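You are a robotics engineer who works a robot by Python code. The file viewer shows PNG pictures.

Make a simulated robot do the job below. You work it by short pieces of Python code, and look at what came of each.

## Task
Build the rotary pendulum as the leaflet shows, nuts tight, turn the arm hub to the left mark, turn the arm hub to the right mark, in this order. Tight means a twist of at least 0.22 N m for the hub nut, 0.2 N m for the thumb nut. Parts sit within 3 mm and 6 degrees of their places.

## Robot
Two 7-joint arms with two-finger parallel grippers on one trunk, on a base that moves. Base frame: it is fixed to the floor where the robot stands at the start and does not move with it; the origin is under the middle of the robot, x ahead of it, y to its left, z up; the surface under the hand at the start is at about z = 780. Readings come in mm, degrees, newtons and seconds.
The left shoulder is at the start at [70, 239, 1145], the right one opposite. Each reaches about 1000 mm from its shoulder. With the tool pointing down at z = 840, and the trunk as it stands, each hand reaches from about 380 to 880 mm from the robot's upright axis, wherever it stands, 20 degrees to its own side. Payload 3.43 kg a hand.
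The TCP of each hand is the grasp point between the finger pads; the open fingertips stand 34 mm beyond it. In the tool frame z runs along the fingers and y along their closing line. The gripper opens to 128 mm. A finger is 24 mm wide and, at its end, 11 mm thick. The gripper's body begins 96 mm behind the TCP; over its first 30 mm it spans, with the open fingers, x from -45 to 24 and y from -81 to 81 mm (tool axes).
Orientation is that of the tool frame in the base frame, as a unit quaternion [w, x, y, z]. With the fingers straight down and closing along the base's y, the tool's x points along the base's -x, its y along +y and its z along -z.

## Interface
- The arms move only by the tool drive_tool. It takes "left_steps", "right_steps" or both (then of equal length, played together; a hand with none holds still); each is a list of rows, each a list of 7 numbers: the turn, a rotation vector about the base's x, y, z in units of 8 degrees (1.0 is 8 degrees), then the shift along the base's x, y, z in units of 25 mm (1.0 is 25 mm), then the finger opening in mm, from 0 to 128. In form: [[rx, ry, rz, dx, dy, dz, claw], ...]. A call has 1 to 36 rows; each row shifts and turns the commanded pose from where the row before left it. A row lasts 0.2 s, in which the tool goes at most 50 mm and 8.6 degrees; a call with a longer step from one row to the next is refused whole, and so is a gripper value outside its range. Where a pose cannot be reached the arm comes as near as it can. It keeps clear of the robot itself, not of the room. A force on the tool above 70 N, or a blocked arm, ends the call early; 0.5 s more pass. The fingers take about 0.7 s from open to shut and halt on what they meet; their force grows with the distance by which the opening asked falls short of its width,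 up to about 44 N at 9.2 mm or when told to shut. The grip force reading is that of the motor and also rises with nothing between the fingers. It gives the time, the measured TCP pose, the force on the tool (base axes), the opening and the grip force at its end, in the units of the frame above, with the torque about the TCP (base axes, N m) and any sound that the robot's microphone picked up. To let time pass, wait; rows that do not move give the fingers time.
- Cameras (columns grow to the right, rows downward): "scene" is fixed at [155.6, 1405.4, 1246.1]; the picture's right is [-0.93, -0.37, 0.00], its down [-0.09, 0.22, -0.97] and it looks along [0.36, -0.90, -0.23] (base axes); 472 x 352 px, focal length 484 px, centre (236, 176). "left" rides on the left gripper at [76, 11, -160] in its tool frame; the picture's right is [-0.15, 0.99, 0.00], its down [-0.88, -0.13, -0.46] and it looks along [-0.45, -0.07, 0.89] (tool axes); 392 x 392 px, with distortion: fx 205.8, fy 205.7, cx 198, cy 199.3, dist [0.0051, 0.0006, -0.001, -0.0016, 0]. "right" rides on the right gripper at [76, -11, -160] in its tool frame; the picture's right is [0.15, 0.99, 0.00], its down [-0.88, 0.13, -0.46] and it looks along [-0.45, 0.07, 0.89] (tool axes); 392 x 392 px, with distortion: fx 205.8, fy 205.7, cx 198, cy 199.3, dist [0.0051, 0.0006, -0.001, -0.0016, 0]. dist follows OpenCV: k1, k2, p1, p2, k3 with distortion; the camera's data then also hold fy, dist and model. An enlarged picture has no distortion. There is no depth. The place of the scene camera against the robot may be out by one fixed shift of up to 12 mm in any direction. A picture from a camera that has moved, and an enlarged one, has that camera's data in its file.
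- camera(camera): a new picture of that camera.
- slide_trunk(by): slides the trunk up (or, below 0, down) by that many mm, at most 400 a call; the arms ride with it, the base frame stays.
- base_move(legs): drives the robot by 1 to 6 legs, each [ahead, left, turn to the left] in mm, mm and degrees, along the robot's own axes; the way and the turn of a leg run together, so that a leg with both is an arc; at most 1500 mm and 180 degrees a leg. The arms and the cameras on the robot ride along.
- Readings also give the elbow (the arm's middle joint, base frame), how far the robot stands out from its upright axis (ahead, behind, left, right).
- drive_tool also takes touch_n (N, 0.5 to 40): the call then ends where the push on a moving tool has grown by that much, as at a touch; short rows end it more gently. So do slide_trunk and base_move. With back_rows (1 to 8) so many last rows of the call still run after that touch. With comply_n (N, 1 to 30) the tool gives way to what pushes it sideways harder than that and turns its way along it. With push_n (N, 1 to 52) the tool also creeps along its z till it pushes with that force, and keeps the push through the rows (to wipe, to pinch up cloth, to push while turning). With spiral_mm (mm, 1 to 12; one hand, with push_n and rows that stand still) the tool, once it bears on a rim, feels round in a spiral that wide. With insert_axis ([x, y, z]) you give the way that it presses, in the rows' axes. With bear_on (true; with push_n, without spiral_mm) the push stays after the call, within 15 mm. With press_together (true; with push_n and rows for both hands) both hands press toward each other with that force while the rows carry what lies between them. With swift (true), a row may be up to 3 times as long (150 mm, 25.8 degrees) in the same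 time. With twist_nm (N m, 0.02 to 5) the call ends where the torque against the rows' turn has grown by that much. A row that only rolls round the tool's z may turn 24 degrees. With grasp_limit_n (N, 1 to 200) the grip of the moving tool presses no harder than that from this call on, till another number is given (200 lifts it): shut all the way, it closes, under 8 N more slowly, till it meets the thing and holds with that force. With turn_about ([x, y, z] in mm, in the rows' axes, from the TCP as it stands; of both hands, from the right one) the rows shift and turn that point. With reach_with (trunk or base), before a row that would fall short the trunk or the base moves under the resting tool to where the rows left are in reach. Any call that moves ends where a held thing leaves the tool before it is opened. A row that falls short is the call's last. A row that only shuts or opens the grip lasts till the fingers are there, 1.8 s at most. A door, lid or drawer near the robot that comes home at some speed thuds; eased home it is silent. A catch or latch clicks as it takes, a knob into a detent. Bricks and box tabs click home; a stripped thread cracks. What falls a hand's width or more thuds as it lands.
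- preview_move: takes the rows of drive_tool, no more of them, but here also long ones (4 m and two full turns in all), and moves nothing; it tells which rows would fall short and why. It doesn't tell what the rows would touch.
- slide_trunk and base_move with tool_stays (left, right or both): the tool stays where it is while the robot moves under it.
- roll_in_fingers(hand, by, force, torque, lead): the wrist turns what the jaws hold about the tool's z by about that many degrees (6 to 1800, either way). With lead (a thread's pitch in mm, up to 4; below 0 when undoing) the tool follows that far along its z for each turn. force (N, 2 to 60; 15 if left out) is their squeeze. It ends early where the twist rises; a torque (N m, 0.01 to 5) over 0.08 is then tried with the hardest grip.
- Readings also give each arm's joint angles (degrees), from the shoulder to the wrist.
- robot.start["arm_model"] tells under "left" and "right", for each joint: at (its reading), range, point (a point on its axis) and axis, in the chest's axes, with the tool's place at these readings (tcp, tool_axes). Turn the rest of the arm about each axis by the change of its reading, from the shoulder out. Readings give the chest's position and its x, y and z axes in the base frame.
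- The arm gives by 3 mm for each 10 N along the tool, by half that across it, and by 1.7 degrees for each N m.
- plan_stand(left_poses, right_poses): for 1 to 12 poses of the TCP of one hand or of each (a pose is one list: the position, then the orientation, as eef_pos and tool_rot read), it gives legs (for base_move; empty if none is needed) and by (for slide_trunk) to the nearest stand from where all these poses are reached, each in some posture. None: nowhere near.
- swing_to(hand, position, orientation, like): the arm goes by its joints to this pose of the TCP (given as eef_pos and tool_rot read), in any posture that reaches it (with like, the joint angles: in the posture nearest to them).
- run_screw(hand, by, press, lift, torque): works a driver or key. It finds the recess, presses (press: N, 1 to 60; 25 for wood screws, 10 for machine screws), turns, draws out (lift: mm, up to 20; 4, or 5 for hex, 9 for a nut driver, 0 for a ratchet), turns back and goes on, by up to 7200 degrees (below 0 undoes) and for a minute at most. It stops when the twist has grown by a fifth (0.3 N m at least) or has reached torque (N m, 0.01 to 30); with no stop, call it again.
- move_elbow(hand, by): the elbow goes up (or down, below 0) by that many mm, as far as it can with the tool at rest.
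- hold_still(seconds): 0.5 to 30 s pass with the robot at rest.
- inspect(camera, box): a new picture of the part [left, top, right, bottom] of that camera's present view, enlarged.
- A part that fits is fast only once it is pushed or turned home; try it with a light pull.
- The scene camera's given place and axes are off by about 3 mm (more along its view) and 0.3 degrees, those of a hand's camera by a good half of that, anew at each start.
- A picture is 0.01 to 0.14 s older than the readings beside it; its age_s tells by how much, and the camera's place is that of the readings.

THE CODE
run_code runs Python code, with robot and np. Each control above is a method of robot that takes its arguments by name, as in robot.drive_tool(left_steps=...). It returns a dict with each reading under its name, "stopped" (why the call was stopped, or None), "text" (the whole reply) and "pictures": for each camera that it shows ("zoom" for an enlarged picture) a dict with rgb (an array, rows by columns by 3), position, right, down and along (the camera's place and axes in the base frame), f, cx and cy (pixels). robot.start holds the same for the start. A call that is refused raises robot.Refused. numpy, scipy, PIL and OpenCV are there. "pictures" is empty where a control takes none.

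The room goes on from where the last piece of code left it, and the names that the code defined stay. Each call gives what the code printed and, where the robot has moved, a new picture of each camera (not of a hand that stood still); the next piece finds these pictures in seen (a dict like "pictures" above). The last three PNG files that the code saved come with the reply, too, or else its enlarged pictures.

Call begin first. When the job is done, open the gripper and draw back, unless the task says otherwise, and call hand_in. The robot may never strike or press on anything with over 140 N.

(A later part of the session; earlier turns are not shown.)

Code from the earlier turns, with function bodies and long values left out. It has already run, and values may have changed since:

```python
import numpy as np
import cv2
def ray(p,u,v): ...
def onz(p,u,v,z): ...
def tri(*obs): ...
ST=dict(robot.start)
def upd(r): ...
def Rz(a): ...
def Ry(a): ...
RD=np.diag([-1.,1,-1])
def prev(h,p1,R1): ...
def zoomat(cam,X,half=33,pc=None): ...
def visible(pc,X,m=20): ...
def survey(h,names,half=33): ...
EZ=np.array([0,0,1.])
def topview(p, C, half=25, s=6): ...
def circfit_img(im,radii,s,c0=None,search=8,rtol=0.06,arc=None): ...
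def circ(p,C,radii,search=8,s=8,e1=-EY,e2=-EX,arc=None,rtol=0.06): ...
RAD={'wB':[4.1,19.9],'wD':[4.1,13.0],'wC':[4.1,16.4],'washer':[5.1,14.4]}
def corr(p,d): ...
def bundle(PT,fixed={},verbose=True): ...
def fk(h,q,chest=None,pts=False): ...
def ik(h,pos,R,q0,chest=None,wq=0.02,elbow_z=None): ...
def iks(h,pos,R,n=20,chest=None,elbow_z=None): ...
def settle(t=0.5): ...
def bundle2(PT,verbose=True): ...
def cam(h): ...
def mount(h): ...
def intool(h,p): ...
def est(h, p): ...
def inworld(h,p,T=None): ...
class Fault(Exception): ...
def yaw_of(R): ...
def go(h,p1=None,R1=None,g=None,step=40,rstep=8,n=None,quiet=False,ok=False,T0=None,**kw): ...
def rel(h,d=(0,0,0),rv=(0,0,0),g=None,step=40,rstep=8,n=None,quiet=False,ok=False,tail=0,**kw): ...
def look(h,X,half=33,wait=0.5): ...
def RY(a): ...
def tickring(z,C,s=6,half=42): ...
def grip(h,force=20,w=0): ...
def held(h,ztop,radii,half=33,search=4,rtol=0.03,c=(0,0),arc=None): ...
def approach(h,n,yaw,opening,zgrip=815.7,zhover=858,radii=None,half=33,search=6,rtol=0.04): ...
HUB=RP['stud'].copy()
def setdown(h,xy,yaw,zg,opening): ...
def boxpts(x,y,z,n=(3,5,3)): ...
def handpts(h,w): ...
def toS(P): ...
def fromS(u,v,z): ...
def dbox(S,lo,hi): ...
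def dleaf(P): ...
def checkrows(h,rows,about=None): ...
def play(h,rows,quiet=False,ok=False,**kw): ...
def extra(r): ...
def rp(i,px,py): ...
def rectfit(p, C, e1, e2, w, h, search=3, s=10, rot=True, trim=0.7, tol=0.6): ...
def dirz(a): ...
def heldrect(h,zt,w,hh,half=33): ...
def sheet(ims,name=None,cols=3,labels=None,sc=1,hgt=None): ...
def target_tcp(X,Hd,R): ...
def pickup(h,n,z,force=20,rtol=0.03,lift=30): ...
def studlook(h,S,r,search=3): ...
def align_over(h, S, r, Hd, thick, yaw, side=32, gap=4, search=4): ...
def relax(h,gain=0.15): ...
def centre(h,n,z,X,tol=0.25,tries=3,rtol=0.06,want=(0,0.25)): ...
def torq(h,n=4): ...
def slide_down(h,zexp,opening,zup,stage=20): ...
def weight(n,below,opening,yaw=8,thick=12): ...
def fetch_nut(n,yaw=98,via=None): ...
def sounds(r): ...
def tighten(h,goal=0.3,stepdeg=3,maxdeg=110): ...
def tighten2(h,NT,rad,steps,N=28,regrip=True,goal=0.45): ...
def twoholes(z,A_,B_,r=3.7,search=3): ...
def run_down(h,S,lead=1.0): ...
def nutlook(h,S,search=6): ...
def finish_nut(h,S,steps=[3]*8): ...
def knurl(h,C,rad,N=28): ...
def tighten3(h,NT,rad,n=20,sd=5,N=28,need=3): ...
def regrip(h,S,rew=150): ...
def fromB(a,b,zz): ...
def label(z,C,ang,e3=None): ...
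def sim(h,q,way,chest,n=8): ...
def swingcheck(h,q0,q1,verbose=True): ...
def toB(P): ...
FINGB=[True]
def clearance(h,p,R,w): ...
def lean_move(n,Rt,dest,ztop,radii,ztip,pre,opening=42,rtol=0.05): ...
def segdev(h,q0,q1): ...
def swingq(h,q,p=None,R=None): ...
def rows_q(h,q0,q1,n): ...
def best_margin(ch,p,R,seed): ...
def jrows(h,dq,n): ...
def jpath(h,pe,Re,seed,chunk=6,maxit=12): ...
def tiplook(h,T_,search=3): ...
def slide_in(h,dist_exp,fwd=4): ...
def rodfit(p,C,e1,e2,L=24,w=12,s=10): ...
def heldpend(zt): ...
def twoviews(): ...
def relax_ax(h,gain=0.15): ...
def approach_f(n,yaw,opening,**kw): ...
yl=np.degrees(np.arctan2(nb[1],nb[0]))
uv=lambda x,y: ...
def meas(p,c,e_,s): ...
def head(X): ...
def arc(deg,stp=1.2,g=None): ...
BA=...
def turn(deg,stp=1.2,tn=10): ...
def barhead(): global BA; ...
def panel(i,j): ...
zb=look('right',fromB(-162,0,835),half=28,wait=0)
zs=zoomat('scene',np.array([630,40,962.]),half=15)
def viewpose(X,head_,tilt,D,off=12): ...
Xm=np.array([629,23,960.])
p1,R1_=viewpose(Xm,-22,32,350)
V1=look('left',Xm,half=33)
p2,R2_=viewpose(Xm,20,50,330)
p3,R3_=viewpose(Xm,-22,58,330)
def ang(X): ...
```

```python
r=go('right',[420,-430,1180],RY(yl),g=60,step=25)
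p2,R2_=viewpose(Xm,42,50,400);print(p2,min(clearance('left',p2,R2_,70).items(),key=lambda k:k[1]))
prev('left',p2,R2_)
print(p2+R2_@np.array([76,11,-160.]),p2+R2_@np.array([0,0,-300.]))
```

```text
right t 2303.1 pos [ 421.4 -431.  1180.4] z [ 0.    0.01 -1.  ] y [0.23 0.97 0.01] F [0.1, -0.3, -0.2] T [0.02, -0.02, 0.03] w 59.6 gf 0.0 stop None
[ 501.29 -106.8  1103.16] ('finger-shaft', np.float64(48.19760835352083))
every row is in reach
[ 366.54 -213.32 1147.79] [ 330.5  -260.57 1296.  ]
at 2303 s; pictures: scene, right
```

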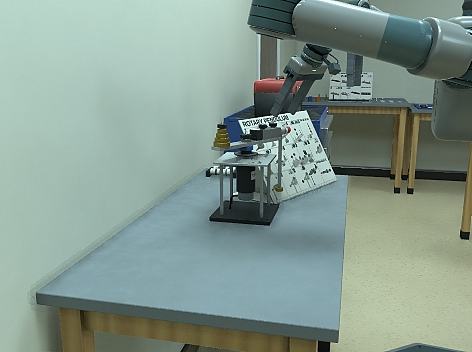

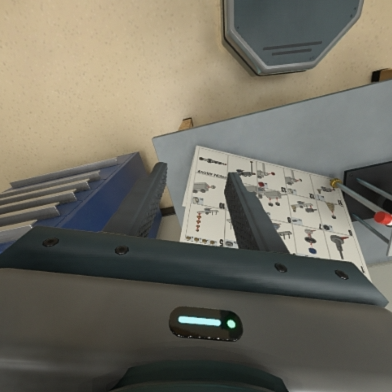

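```python
r=go('left',[500,110,1170],RY(338),step=20,rstep=5)
r=go('left',[520,260,1180],RY(338),step=25)
def viewpose(X,head_,tilt,D,off=12,h='left'):
    R=Rz(head_)@Ry(-tilt)@RD
    d=np.sin(np.radians(tilt+off))*dirz(head_)-np.cos(np.radians(tilt+off))*EZ
    return np.array(X)-D*d-R@np.array([76,11 if h=='left' else -11,-160.]),R
p2,R2_=viewpose(Xm,42,52,400,h='right');print(p2,min(clearance('right',p2,R2_,70).items(),key=lambda k:k[1]))
prev('right',p2,R2_)
```

```text
left t 2305.5 pos [ 499.5  109.2 1169.3] z [-0.  0. -1.] y [0.38 0.93 0.  ] F [-0.6, -0.1, -0.2] T [0.01, 0.03, -0.05] w 70.3 gf 0.1 stop None
left t 2307.8 pos [ 520.8  260.8 1178.7] z [ 0.  0. -1.] y [0.38 0.93 0.  ] F [0.8, 0.2, -0.2] T [0.0, -0.04, 0.01] w 70.3 gf 0.0 stop None
[ 482.93  -93.72 1096.73] ('finger-shaft', np.float64(47.867919783545254))
right hand would fall short: row 5, 6, 7, 8, 9 (row 5: joint 4 at its end (1 is at the shoulder); short by 36.0 mm and 8.0 degrees; the last pose is in reach with the trunk moved by -200.0 mm; with reach_with the robot looks for a place from which the rows are in reach)
at 2308 s; pictures: scene, left
```

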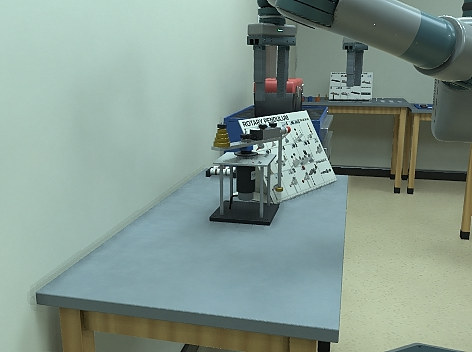

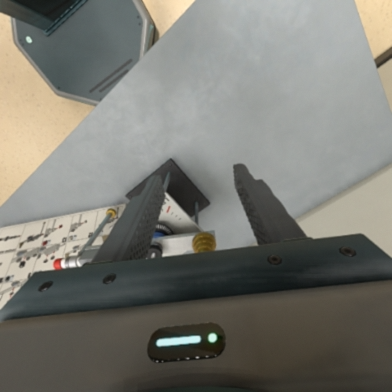

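```python
for tilt,off,D in ((34,29,420),(30,32,420)):
    p2,R2_=viewpose(Xm,42,tilt,D,off,h='right');print(p2,min(clearance('right',p2,R2_,70).items(),key=lambda k:k[1]))
    prev('right',p2,R2_)
```

```text
[ 456.85 -117.2  1060.53] ('finger-shaft', np.float64(60.20555489549857))
right hand would fall short: row 5, 6, 7, 8 (row 5: joint 4 at its end (1 is at the shoulder); short by 30.0 mm and 6.0 degrees; the last pose is in reach with the trunk moved by -150.0 mm; with reach_with the robot looks for a place from which the rows are in reach)
[ 454.42 -119.39 1056.61] ('finger-shaft', np.float64(64.75145716969753))
right hand would fall short: row 5, 6, 7, 8 (row 5: joint 4 at its end (1 is at the shoulder); short by 16.0 mm and 3.0 degrees; the last pose is in reach with the trunk moved by -150.0 mm; with reach_with the robot looks for a place from which the rows are in reach)
at 2308 s; pictures: scene
```

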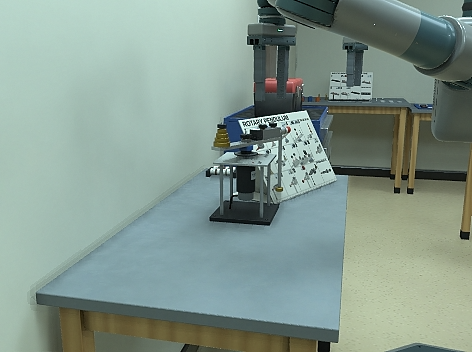

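```python
r=upd(robot.base_move(legs=[[-90,0,0]]));print(r['stopped'],ST['robot x, y, heading'])
p2,R2_=viewpose(Xm,42,40,380,23,h='right');print(p2,min(clearance('right',p2,R2_,70).items(),key=lambda k:k[1]))
prev('right',p2,R2_)
prev('left',fromB(-100,0,1110),RY(360+BA+3))
```

```text
None [-74.8, -0.5, 0.0]
[ 489.72  -87.61 1058.8 ] ('finger-shaft', np.float64(18.301399562617885))
every row is in reach
every row is in reach
at 2310 s; pictures: scene, right, left
```

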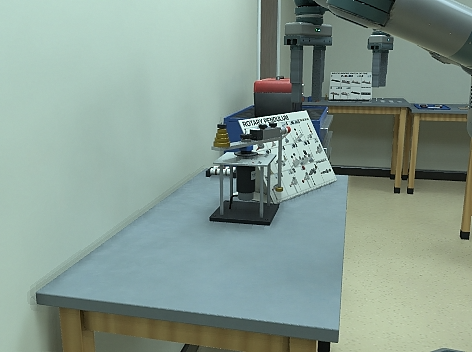

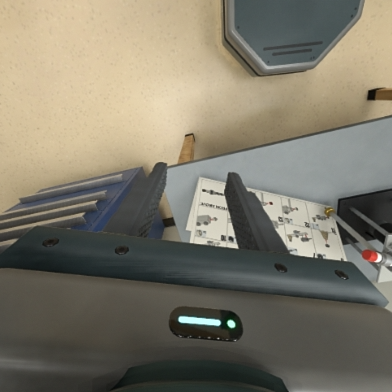

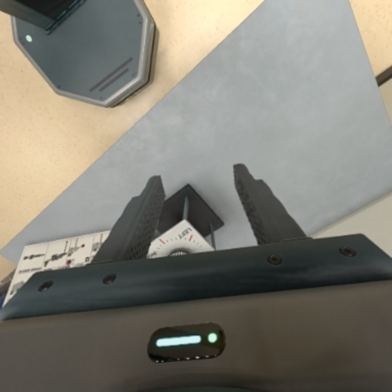

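```python
p2,R2_=viewpose(Xm,42,42,420,21,h='right');print(p2,min(clearance('right',p2,R2_,70).items(),key=lambda k:k[1]))
r=go('right',p2+[-10,-60,70],R2_,g=70,step=25,rstep=5)
r=go('right',p2,R2_,step=15)
V2=look('right',Xm,half=33)
sheet([np.rot90(V2['rgb'],2)],sc=3)
print(ST['right_joint angles'])
```

```text
[ 465.07 -109.8  1082.63] ('finger-shaft', np.float64(56.15558928368897))
right t 2313.1 pos [ 453.5 -168.9 1153.3] z [ 0.5   0.45 -0.74] y [-0.67  0.74 -0.  ] F [0.4, -1.0, 0.1] T [0.01, 0.02, -0.04] w 69.8 gf 0.1 stop None
right t 2315.8 pos [ 463.  -110.5 1083.9] z [ 0.49  0.45 -0.74] y [-0.67  0.74  0.  ] F [0.3, 0.4, 0.6] T [-0.02, -0.01, -0.03] w 69.8 gf 0.1 stop None
[86.1, 50.5, -80.8, 137.3, -118.0, 66.8, -130.1]
at 2316 s; pictures: scene, right, s099.png
```

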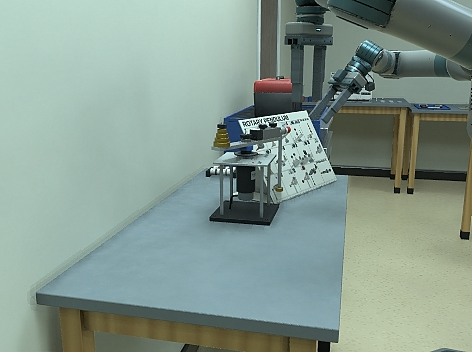

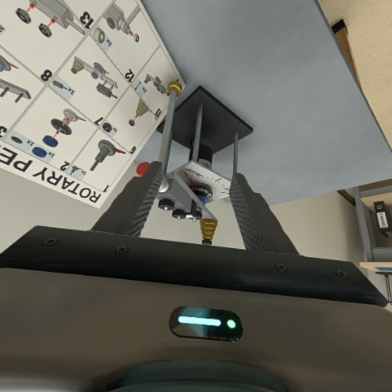

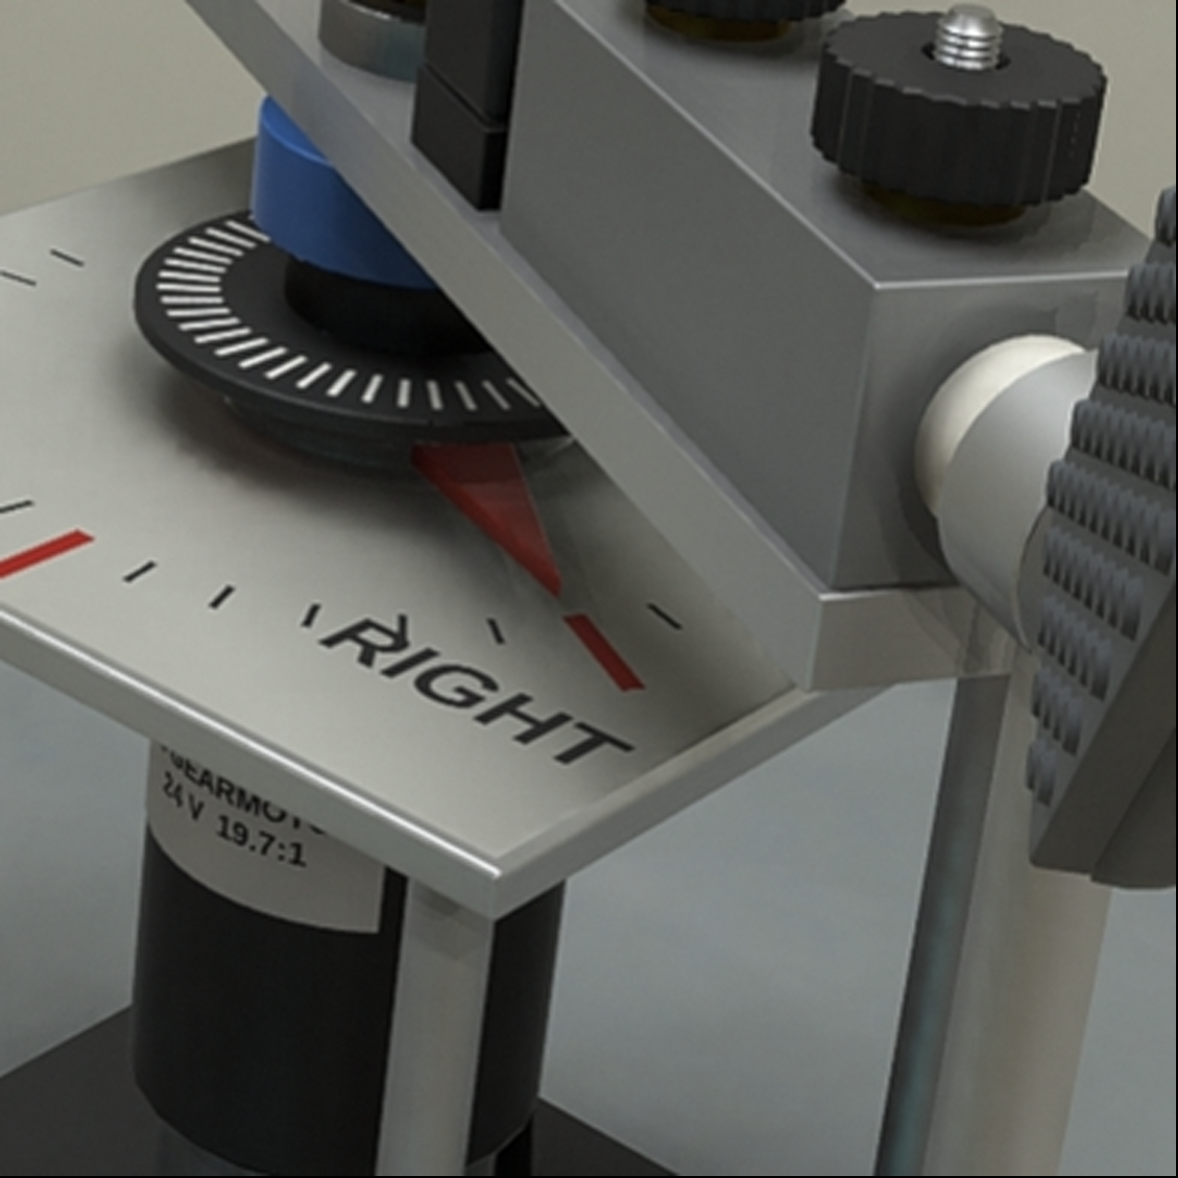

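```python
def aligned(p,uv_,X):
    o,d=ray(p,*uv_);q=dict(p);q['position']=p['position']+(X-o)-d*((X-o)@d);return q
Mi=np.array([HUB[0],HUB[1],958])-58*dirz(68.1)
rr=lambda x,y:(392-x/3,392-y/3)
V1a=aligned(V1,(538/2.5,476/2.5),Mi);V2a=aligned(V2,rr(574,617),Mi)
tip,e=tri((V1a,533/2.5,490/2.5),(V2a,*rr(560,581)));print(tip,e,ang(tip))
print('outer',ang(onz(V1a,382/2.5,498/2.5,958)),ang(onz(V2a,*rr(634,689),958)))
print('next ticks',ang(onz(V2a,*rr(490,620),958)),ang(onz(V2a,*rr(650,605),958)),'centre',ang(onz(V2a,*rr(86,534),958)))
```

```text
[628.16  28.99 963.21] [0.16, 0.16] (np.float64(65.33), np.float64(58.9))
outer (np.float64(67.99), np.float64(75.4)) (np.float64(68.21), np.float64(75.2))
next ticks (np.float64(58.06), np.float64(57.9)) (np.float64(78.27), np.float64(57.7)) centre (np.float64(7.6), np.float64(57.8))
at 2316 s; pictures: none, as the robot has not moved
```

```python
pw=p2-R2_[:,2]*70;Rw=R2_.copy()
r=go('right',pw,Rw,step=15)
r=go('left',[560,60,1180],RY(360+30),g=60,step=25)
r=go('left',fromB(-100,0,1150),RY(360+BA),step=20)
r=go('left',fromB(30,0,1150),RY(360+BA),step=20,ok=True)
N0=look('left',[HUB[0],HUB[1],1030],half=33)
sheet([N0,topview(N0,[HUB[0],HUB[1],1029],half=25,s=14)],hgt=700)
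print(RAD)
```

```text
right t 2317.7 pos [ 431.5 -142.5 1134.2] z [ 0.49  0.45 -0.74] y [-0.67  0.74  0.  ] F [0.5, -0.2, -0.4] T [0.03, -0.02, 0.02] w 69.8 gf 0.0 stop None
left t 2320.2 pos [ 561.1   58.9 1178.8] z [-0.  0. -1.] y [-0.5   0.86  0.  ] F [-0.1, 0.1, -0.1] T [-0.02, 0.01, -0.01] w 60.4 gf 0.0 stop None
left t 2321.9 pos [ 613.2   -8.9 1150.5] z [ 0. -0. -1.] y [-0.92  0.38 -0.  ] F [-0.7, -1.2, -0.4] T [0.0, -0.04, 0.0] w 60.4 gf 0.0 stop None
left t 2323.8 pos [ 665.9  110.4 1148.4] z [ 0. -0. -1.] y [-0.92  0.38 -0.  ] F [0.7, 0.2, 0.0] T [-0.01, 0.02, 0.04] w 60.4 gf 0.0 stop None
{'wB': [4.22, 19.8], 'wD': [4.24, 13.2], 'wC': [4.24, 16.7], 'washer': [5.22, 14.65], 'blue': [11.2, 21.8], 'disc': [11.0, 16.6], 'red': [9.3], 'collarA': [5.3, 9.95], 'collarB': [5.95, 9.7], 'nut3': [5.0, 16.5], 'nut4': [4.0, 12.45], 'nut2': [4.0, 12.45], 'nut1': [4.0, 12.45], 'wA': [np.float64(4.2234838235463155), np.float64(23.586145709044782)]}
at 2324 s; pictures: scene, right, left, s100.png
```

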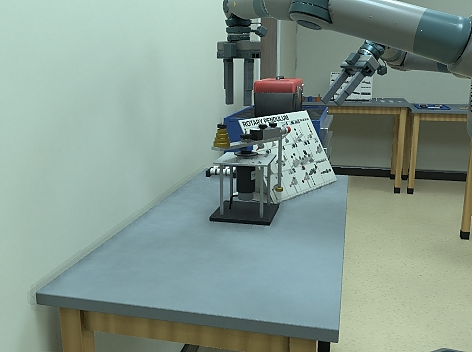

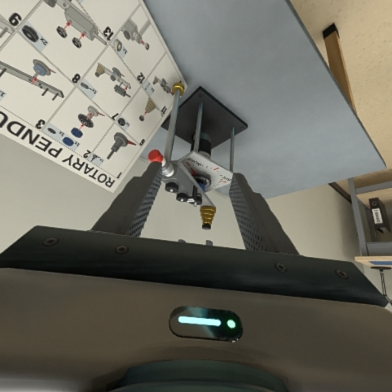

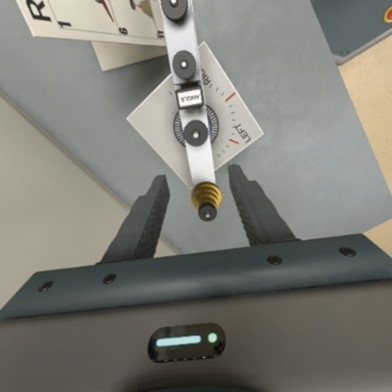

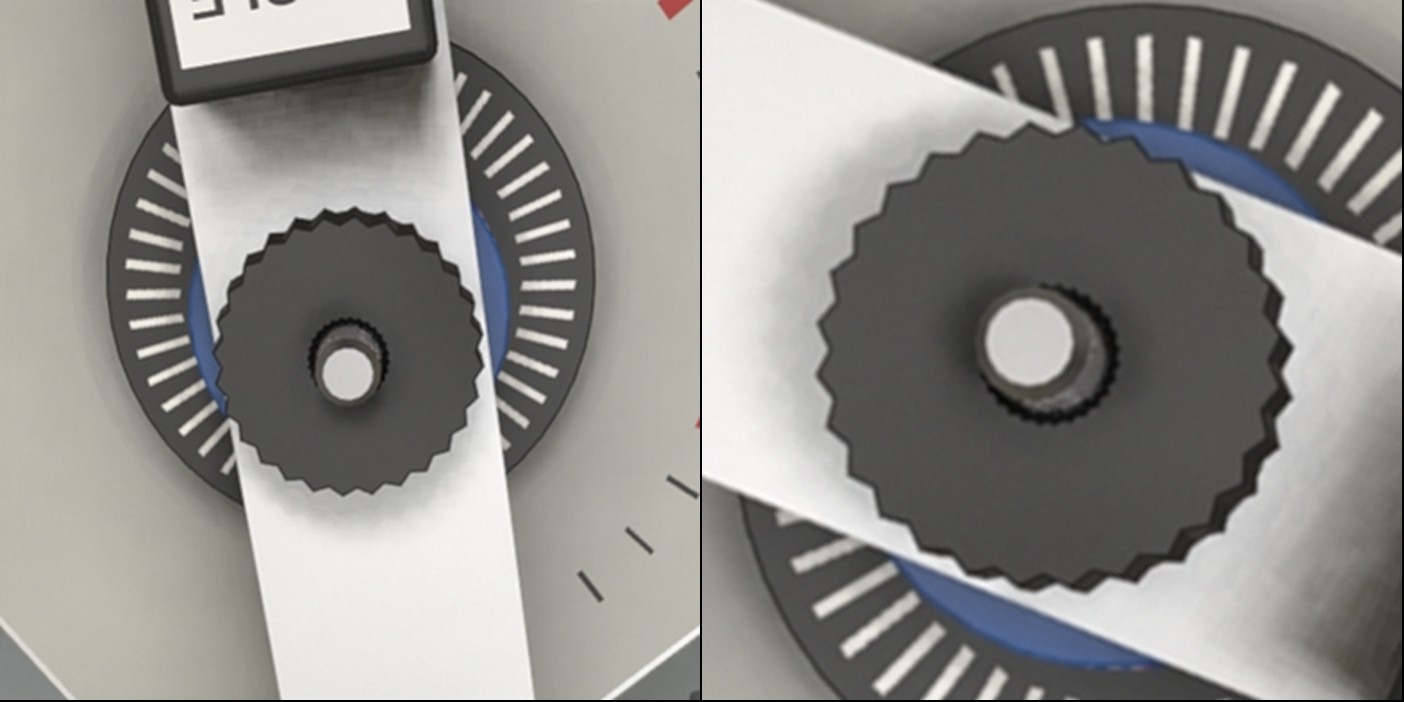

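```python
def knurl(p,ba):
    X,rs,im=circ(p,[HUB[0],HUB[1],1039],[3.15],search=3,s=14,rtol=0.1)
    # nut centre = stud centre; sample the top rim on the far side
    th=np.radians(ba+np.arange(-62,62,0.25));rad=np.arange(14.5,18.5,0.05)
    P=np.stack([X[0]+np.outer(np.cos(th),rad),X[1]+np.outer(np.sin(th),rad),np.full((len(th),len(rad)),1029.5)],-1)-p['position']
    u=p['cx']+p['f']*(P@p['right'])/(P@p['along']);v=p['cy']+p['f']*(P@p['down'])/(P@p['along'])
    g=cv2.remap(p['rgb'].mean(2).astype('f4'),u.astype('f4'),v.astype('f4'),cv2.INTER_LINEAR)
    lo=np.median(g[:,:8]);hi=np.median(g[:,-8:],axis=1,keepdims=True)
    r_=14.5+0.05*np.clip((hi-g)/(hi-lo),0,1).sum(1)
    t=th-np.radians(ba);r_=r_-np.polyval(np.polyfit(t,r_,3),t)
    out={}
    for N in (26,27,28,29,30):
        c=(r_*np.exp(-1j*N*t)).mean();out[N]=(round(abs(c),3),round(-np.degrees(np.angle(c))/N,2))
    return X,out
print(knurl(N0,BA))
def fork(ba=None):
    FINGB[0]=True
    go('left',fromB(-100,0,1150),RY(360+BA),g=60,step=25,quiet=True)
    go('left',fromB(-100,0,1110),RY(360+BA),step=15,quiet=True)
    barhead();FINGB[0]=False
    go('left',fromB(-100,0,1046),RY(360+BA),g=52,step=8,touch_n=5)
    rel('left',g=36,n=5)
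def unfork():
    rel('left',g=56,n=5,quiet=True);settle(0.5)
    go('left',fromB(-100,0,1112),RY(360+BA),step=10,touch_n=5);FINGB[0]=True
    return barhead()
fork()
turn(-20,stp=0.8)
barhead()
turn(-100,stp=1.2)
barhead()
zs=zoomat('scene',np.array([615,130,962.]),half=15)
sheet([zs],hgt=700)
```

```text
(array([ 652.38,   82.7 , 1039.  ]), {26: (np.float64(0.084), np.float64(1.88)), 27: (np.float64(0.156), np.float64(1.74)), 28: (np.float64(0.177), np.float64(1.63)), 29: (np.float64(0.133), np.float64(1.54)), 30: (np.float64(0.053), np.float64(1.48))})
bar (np.float64(67.92348311655991), np.float64(125.33122393530455))
left t 2330.9 pos [ 614.7   -9.  1045.8] z [ 0.   -0.01 -1.  ] y [-0.92  0.38 -0.  ] F [-0.1, 0.0, 0.4] T [0.02, 0.01, 0.01] w 52.3 gf 0.0 stop None
left t 2332.2 pos [ 613.8   -9.7 1046.6] z [ 0. -0. -1.] y [-0.93  0.38 -0.  ] F [0.0, 0.0, -0.2] T [0.01, 0.04, 0.03] w 36.4 gf 0.1 stop None
left t 2337.6 pos [ 585.7    7.8 1045.7] z [-0.   -0.01 -1.  ] y [-0.74  0.67 -0.  ] F [1.9, -4.6, -1.3] T [-0.04, -0.03, 0.06] w 36.8 gf 2.4 stop None
tool at (np.float64(48.089439018434845), np.float64(100.36296470288339)) yaw 47.79628126769182
bar (np.float64(49.0665043508883), np.float64(125.14634154633329))
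left t 2345.3 pos [ 553.    68.6 1046.8] z [-0. -0. -1.] y [-0.13  0.99 -0.  ] F [1.0, -3.3, 0.0] T [-0.03, -0.04, 0.04] w 36.6 gf 2.1 stop None
left t 2352.5 pos [ 566.1  136.9 1047.1] z [-0. -0. -1.] y [ 0.55  0.84 -0.  ] F [-1.5, -2.9, 0.6] T [-0.07, 0.05, 0.08] w 36.6 gf 1.8 stop None
left t 2356.1 pos [ 588.5  162.1 1046. ] z [-0.01 -0.   -1.  ] y [ 0.79  0.61 -0.01] F [-3.2, -3.2, -0.4] T [-0.05, -0.01, 0.07] w 36.6 gf 1.6 stop None
tool at (np.float64(-51.099385283896105), np.float64(102.2967328606689)) yaw -52.20829769088074
bar (np.float64(-49.81060859293642), np.float64(124.39504459398896))
at 2357 s; pictures: scene, left, s101.png
```

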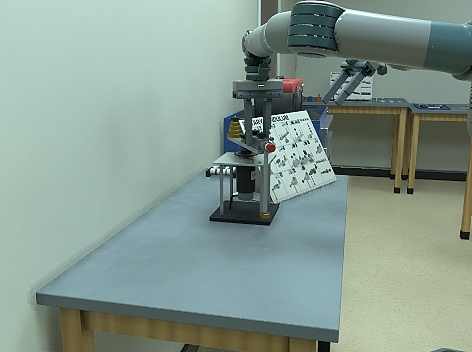

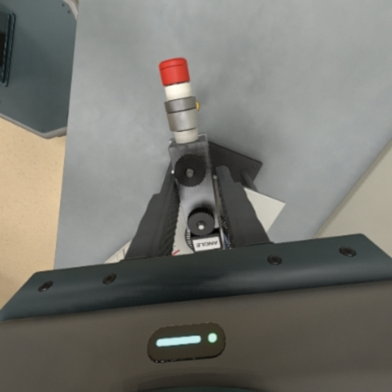

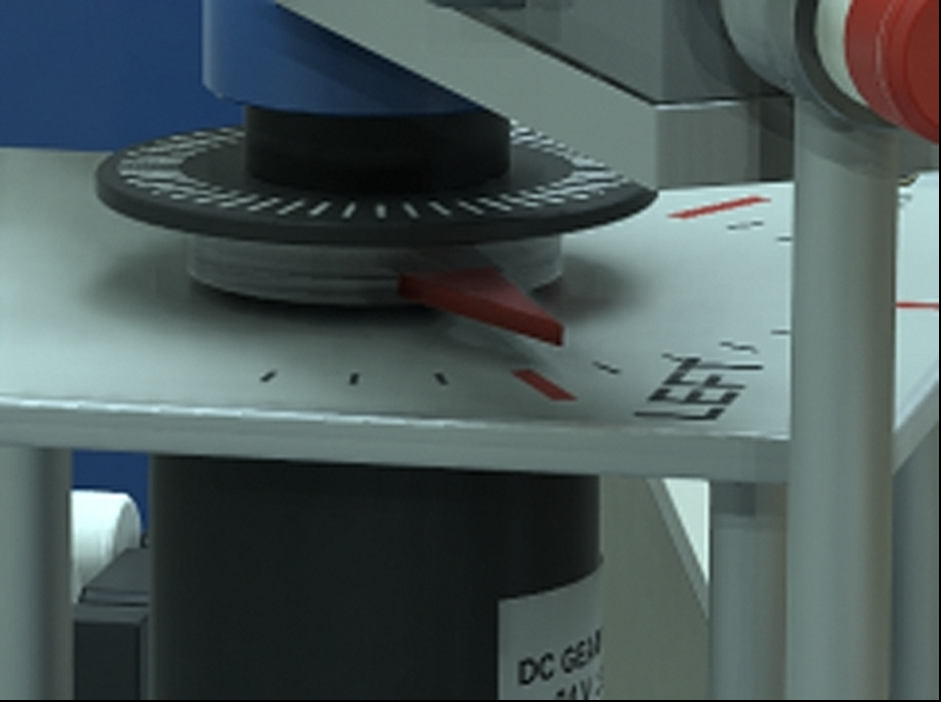

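```python
def tipx(show_=True):
    zs=zoomat('scene',np.array([615,130,962.]),half=15)
    im=cv2.resize(zs['rgb'],None,fx=700/352,fy=700/352,interpolation=cv2.INTER_CUBIC).astype(float)
    red=im[...,0]-im[...,1]
    row=red[330:342].mean(0);hi=row[470:500].max();xs=np.where(row[400:620]>0.5*row[490:520].mean())[0]
    return zs,400+xs.max()
print(tipx()[1])
turn(-3.6,stp=0.3)
settle(0.5);zs,x=tipx();print(x)
barhead()
sheet([zs],hgt=700)
```

```text
563
left t 2359.3 pos [ 594.   165.7 1044.7] z [-0.01 -0.   -1.  ] y [ 0.83  0.56 -0.01] F [-3.7, -3.0, 0.5] T [-0.06, 0.02, 0.06] w 36.6 gf 2.0 stop None
tool at (np.float64(-54.78138818168488), np.float64(101.85478585719643)) yaw -55.693868804994935
531
bar (np.float64(-54.01772939067053), np.float64(124.5833487691349))
at 2360 s; pictures: scene, left, s102.png
```

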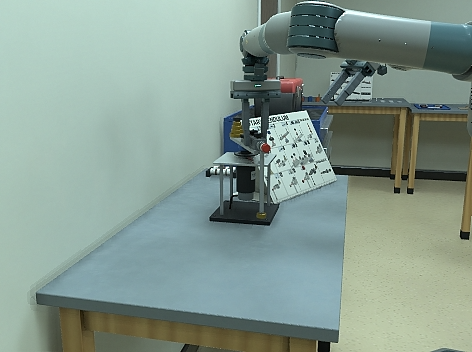

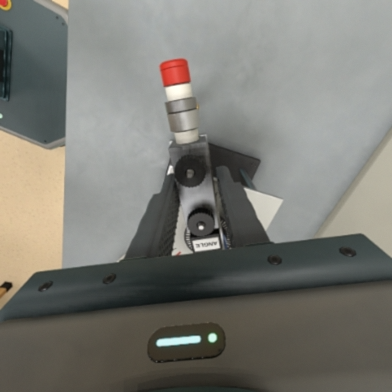

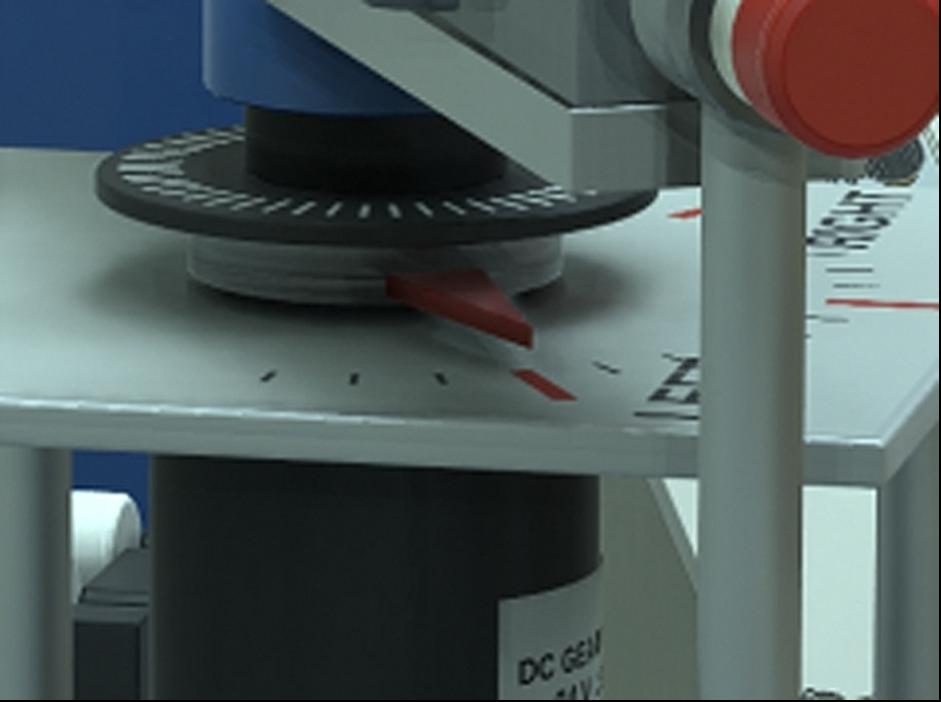

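```python
turn(-0.6,stp=0.3)
settle(0.5);zs0,x=tipx();print(x);barhead()
turn(4.0,stp=0.3)
settle(0.5);zs,x=tipx();print(x)
barhead()
sheet([zs0,zs],hgt=700,cols=1)
```

```text
left t 2361.0 pos [ 594.5  167.8 1045. ] z [-0.01  0.   -1.  ] y [ 0.83  0.56 -0.01] F [-3.5, -2.7, 1.1] T [-0.01, 0.0, 0.06] w 36.6 gf 1.8 stop None
tool at (np.float64(-55.67975759706862), np.float64(103.29474505609126)) yaw -56.106145696377226
525
bar (np.float64(-54.35778918581234), np.float64(125.0867874244555))
left t 2365.1 pos [ 590.6  164.1 1046.1] z [-0.    0.01 -1.  ] y [0.79 0.61 0.  ] F [0.7, 1.8, -0.8] T [-0.02, -0.02, 0.01] w 36.2 gf 1.1 stop None
tool at (np.float64(-52.7140099147271), np.float64(102.57519264019035)) yaw -52.36084983691626
525
bar (np.float64(-53.585106676729076), np.float64(124.8893687757899))
at 2366 s; pictures: scene, left, s103.png
```

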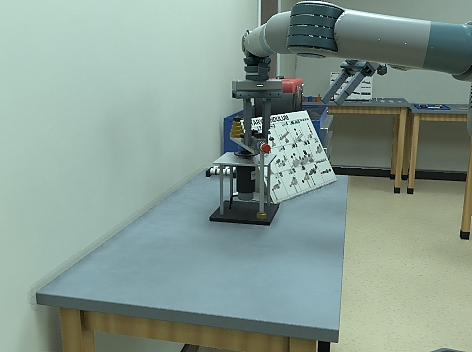

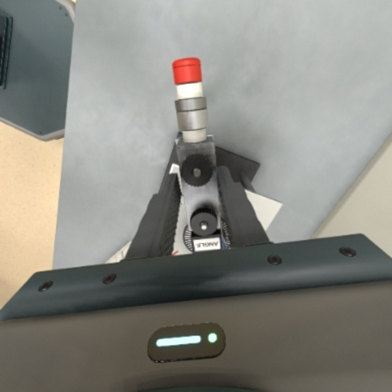

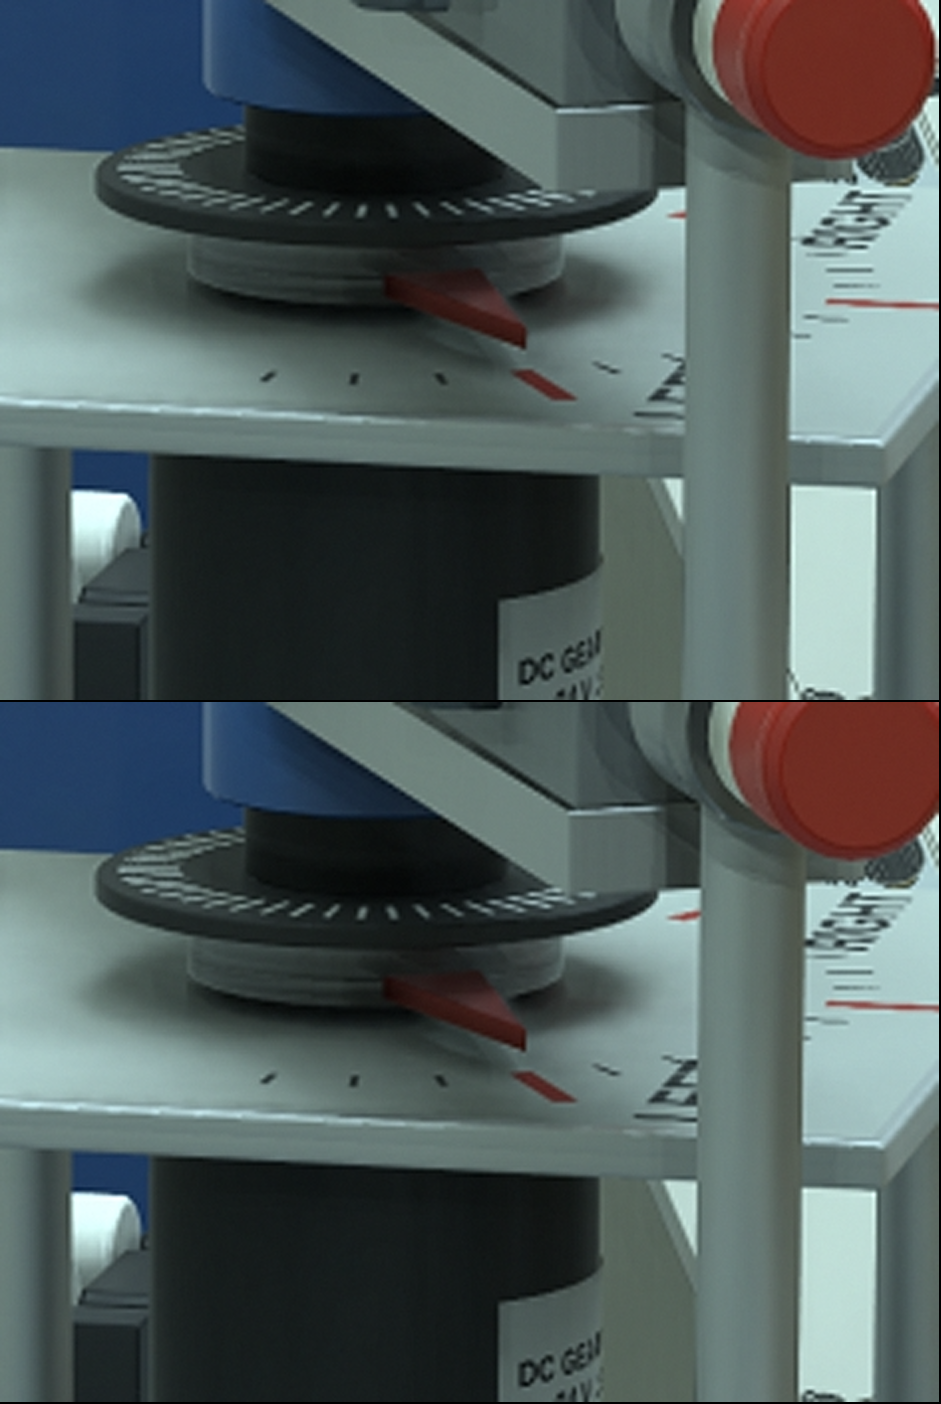

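```python
turn(1.9,stp=0.3)
settle(0.5);zs0,x=tipx();print(x);barhead()
unfork()
r=upd(robot.hold_still(seconds=3))
zs,x=tipx();print(x)
ba_=BA
r=go('left',fromB(-100,0,1150),RY(360+BA),g=60,step=20)
r=go('left',fromB(30,0,1150),RY(360+BA),step=20,ok=True)
N1=look('left',[HUB[0],HUB[1],1030],half=33)
print(knurl(N1,BA))
sheet([zs,N1],hgt=700)
```

```text
left t 2367.8 pos [ 588.   162.4 1045.5] z [-0.    0.01 -1.  ] y [0.77 0.63 0.  ] F [2.7, 2.7, -0.1] T [0.02, -0.04, -0.04] w 37.0 gf 1.7 stop None
tool at (np.float64(-50.98755803357908), np.float64(102.84438537232886)) yaw -50.669896893619274
525
bar (np.float64(-52.00998143364823), np.float64(124.87611513907206))
left t 2373.9 pos [ 590.6  161.8 1111.1] z [ 0.   -0.01 -1.  ] y [ 0.79  0.61 -0.01] F [-0.2, -0.3, -0.1] T [0.0, 0.01, -0.02] w 55.3 gf 0.1 stop None
bar (np.float64(-52.06580664322194), np.float64(125.47661648049193))
525
left t 2378.4 pos [ 591.7  161.4 1150.3] z [-0. -0. -1.] y [ 0.79  0.61 -0.  ] F [0.0, -0.4, 0.7] T [-0.01, 0.0, -0.03] w 59.4 gf 0.0 stop None
left t 2380.5 pos [ 669.9   58.5 1150.7] z [ 0.  0. -1.] y [0.78 0.62 0.  ] F [0.0, 0.2, 0.1] T [0.0, 0.02, -0.01] w 59.4 gf 0.0 stop None
(array([ 651.21,   83.79, 1039.  ]), {26: (np.float64(0.085), np.float64(3.96)), 27: (np.float64(0.164), np.float64(3.8)), 28: (np.float64(0.19), np.float64(3.66)), 29: (np.float64(0.147), np.float64(3.54)), 30: (np.float64(0.062), np.float64(3.45))})
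at 2381 s; pictures: scene, left, s104.png
```

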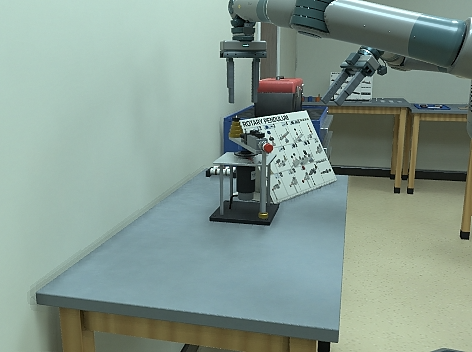

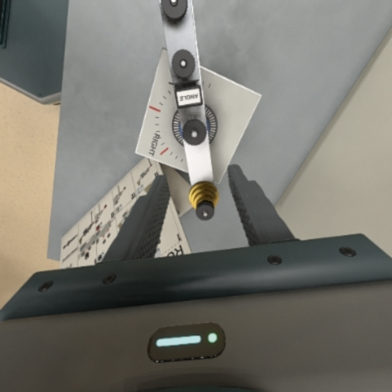

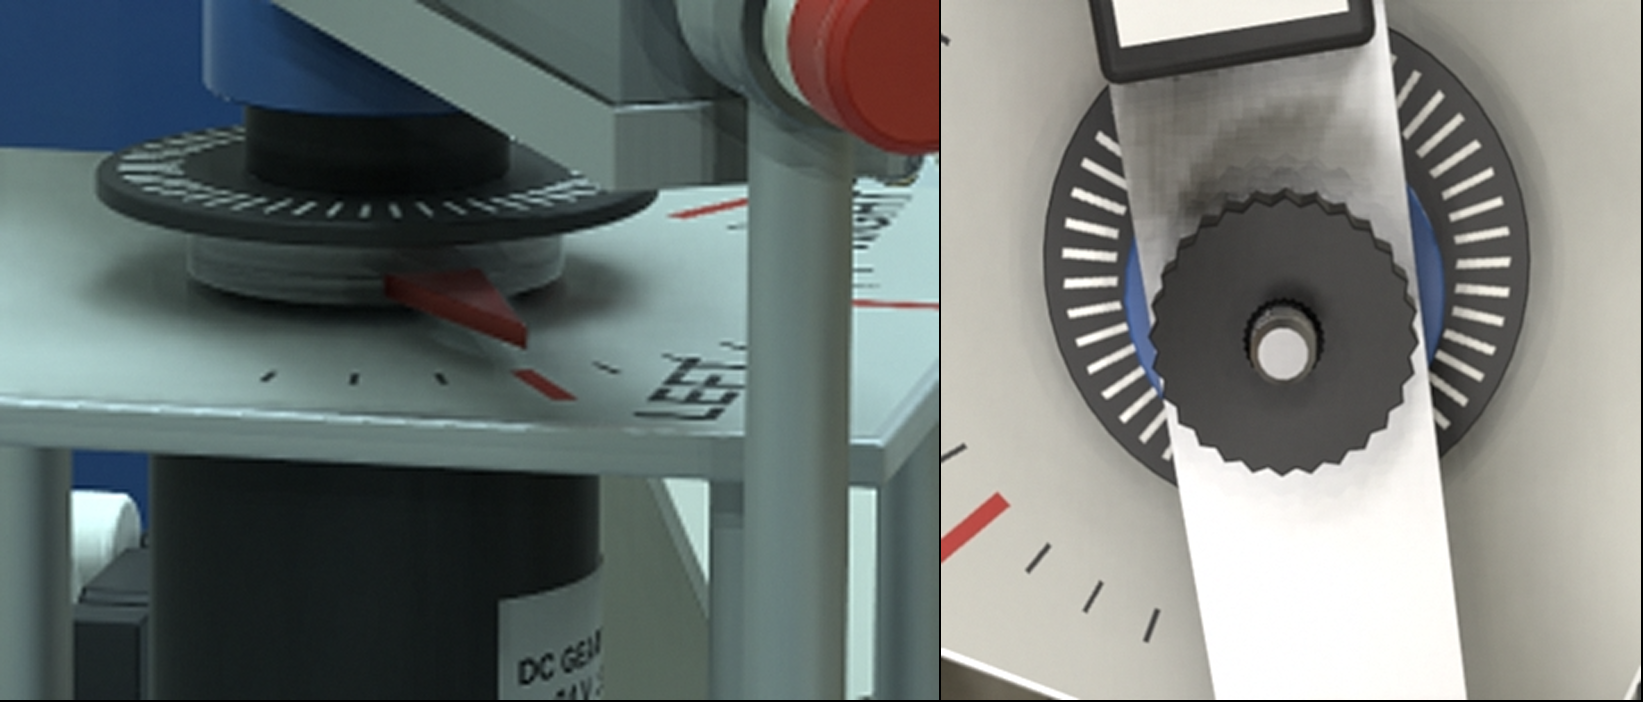

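```python
fork()
turn(100,stp=1.2)
barhead()
turn(19.5,stp=0.6)
settle(1.0);barhead()
def tipr():
    zs=zoomat('scene',np.array([630,40,962.]),half=15)
    im=cv2.resize(zs['rgb'],None,fx=700/352,fy=700/352,interpolation=cv2.INTER_CUBIC).astype(float)
    red=im[...,0]-im[...,1]
    row=red[322:334].mean(0);xs=np.where(row[500:640]>25)[0]
    return zs,(500+xs.max() if len(xs) else None)
zs,x=tipr();print(x)
V3=look('right',Xm,half=25,wait=0)
sheet([zs,np.rot90(V3['rgb'],2)],hgt=700)
print(ST['left_joint angles'])
```

```text
bar (np.float64(-51.919846519030756), np.float64(124.67761531596774))
left t 2387.3 pos [ 590.4  160.6 1047.6] z [-0.  0. -1.] y [ 0.78  0.62 -0.  ] F [0.2, -0.3, 0.3] T [0.01, -0.02, 0.01] w 51.7 gf 0.0 stop None
left t 2388.6 pos [ 590.3  160.6 1047.7] z [-0.01  0.   -1.  ] y [ 0.79  0.62 -0.  ] F [-0.1, -0.2, -1.4] T [0.0, 0.01, -0.02] w 35.3 gf 0.0 stop None
left t 2396.0 pos [ 554.3  102.5 1045.9] z [-0.01  0.   -1.  ] y [0.2  0.98 0.  ] F [0.3, 3.4, 0.0] T [0.08, 0.0, -0.04] w 36.1 gf 1.9 stop None
left t 2403.2 pos [ 565.1   34.2 1046.5] z [-0.  0. -1.] y [-0.49  0.87  0.  ] F [-2.9, 4.1, -0.5] T [0.11, 0.06, -0.04] w 36.1 gf 2.3 stop None
left t 2407.1 pos [ 584.4    8.5 1046.5] z [-0. -0. -1.] y [-0.75  0.67  0.  ] F [-2.2, 4.4, -0.8] T [0.05, 0.02, -0.09] w 36.1 gf 2.1 stop None
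tool at (np.float64(47.27308591303974), np.float64(100.72061677565435)) yaw 48.262293133817465
bar (np.float64(46.24139101436575), np.float64(125.16105692680149))
left t 2414.8 pos [ 612.2  -11.2 1046.8] z [ 0.  0. -1.] y [-0.93  0.38  0.  ] F [-3.3, 2.0, 0.0] T [0.03, 0.08, -0.07] w 35.8 gf 1.9 stop None
tool at (np.float64(66.60175602172585), np.float64(102.08362083984585)) yaw 67.72988622708114
bar (np.float64(66.06700654052054), np.float64(125.54900030893576))
565
[101.4, 7.5, -103.7, 70.1, 104.8, -82.6, 127.7]
at 2416 s; pictures: scene, left, s105.png
```

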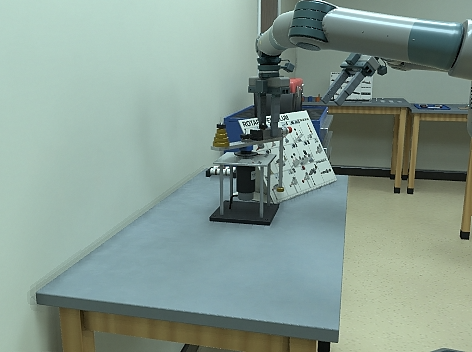

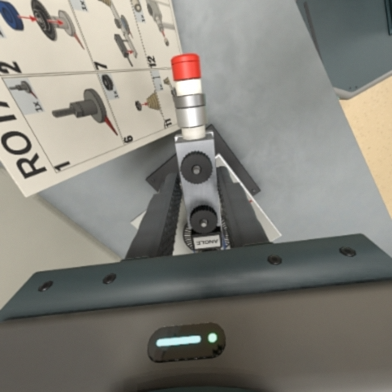

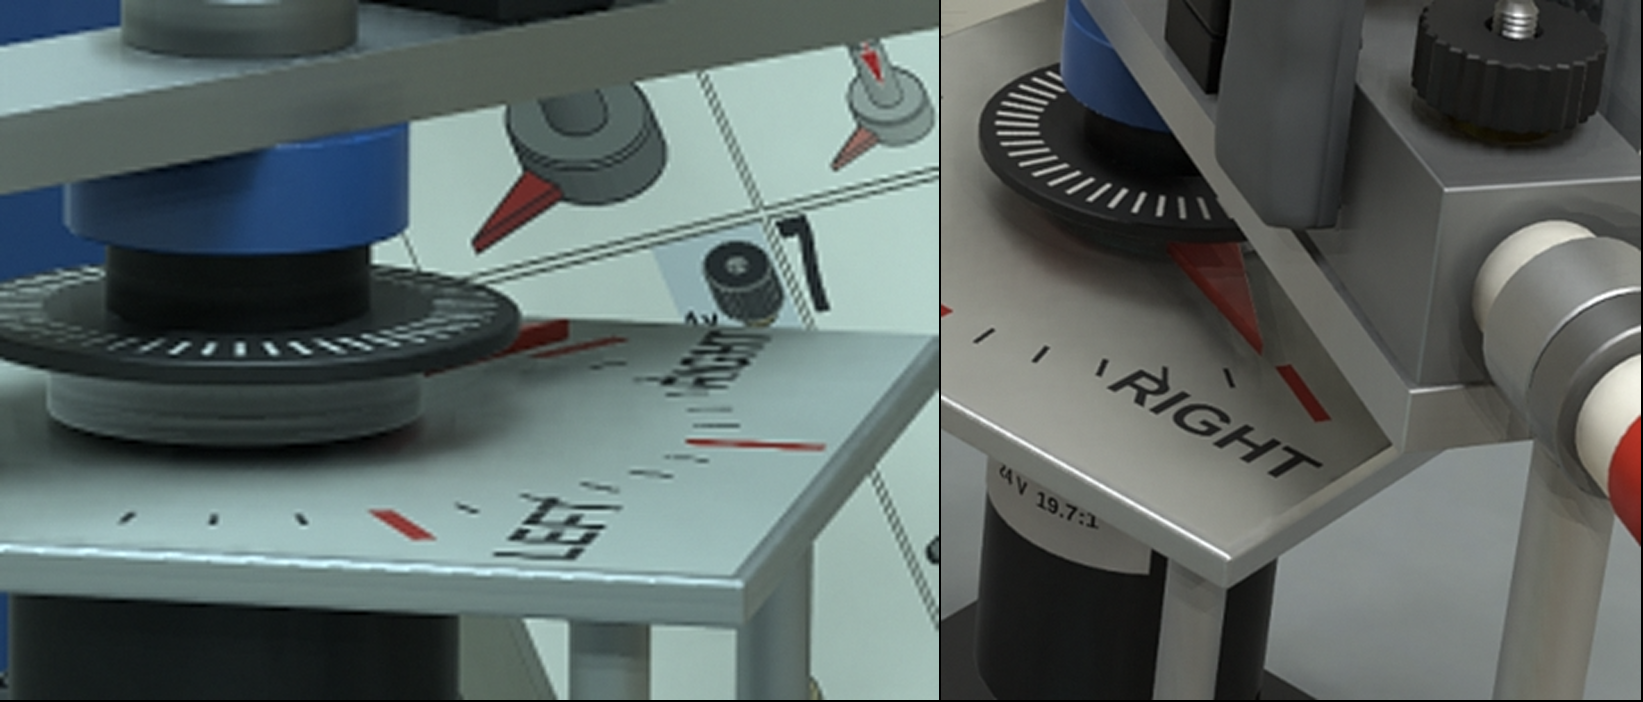

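```python
turn(4.0,stp=0.2)
settle(1.0);barhead()
zs,x=tipr();print(x)
V3=look('right',Xm,half=25,wait=0)
zb=look('right',fromB(-162,0,835),half=25,wait=0)
sheet([zs,np.rot90(V3['rgb'],2),np.rot90(zb['rgb'],2)],hgt=700)
```

```text
left t 2420.8 pos [ 620.7  -12.7 1046.6] z [-0.  0. -1.] y [-0.95  0.32  0.  ] F [-2.9, 2.4, 0.2] T [0.08, 0.04, -0.09] w 35.8 gf 1.9 stop None
tool at (np.float64(71.39740490711455), np.float64(100.4363595569688)) yaw 71.60799432959928
bar (np.float64(70.5006908619681), np.float64(124.1071828615964))
539
at 2422 s; pictures: scene, left, s106.png
```

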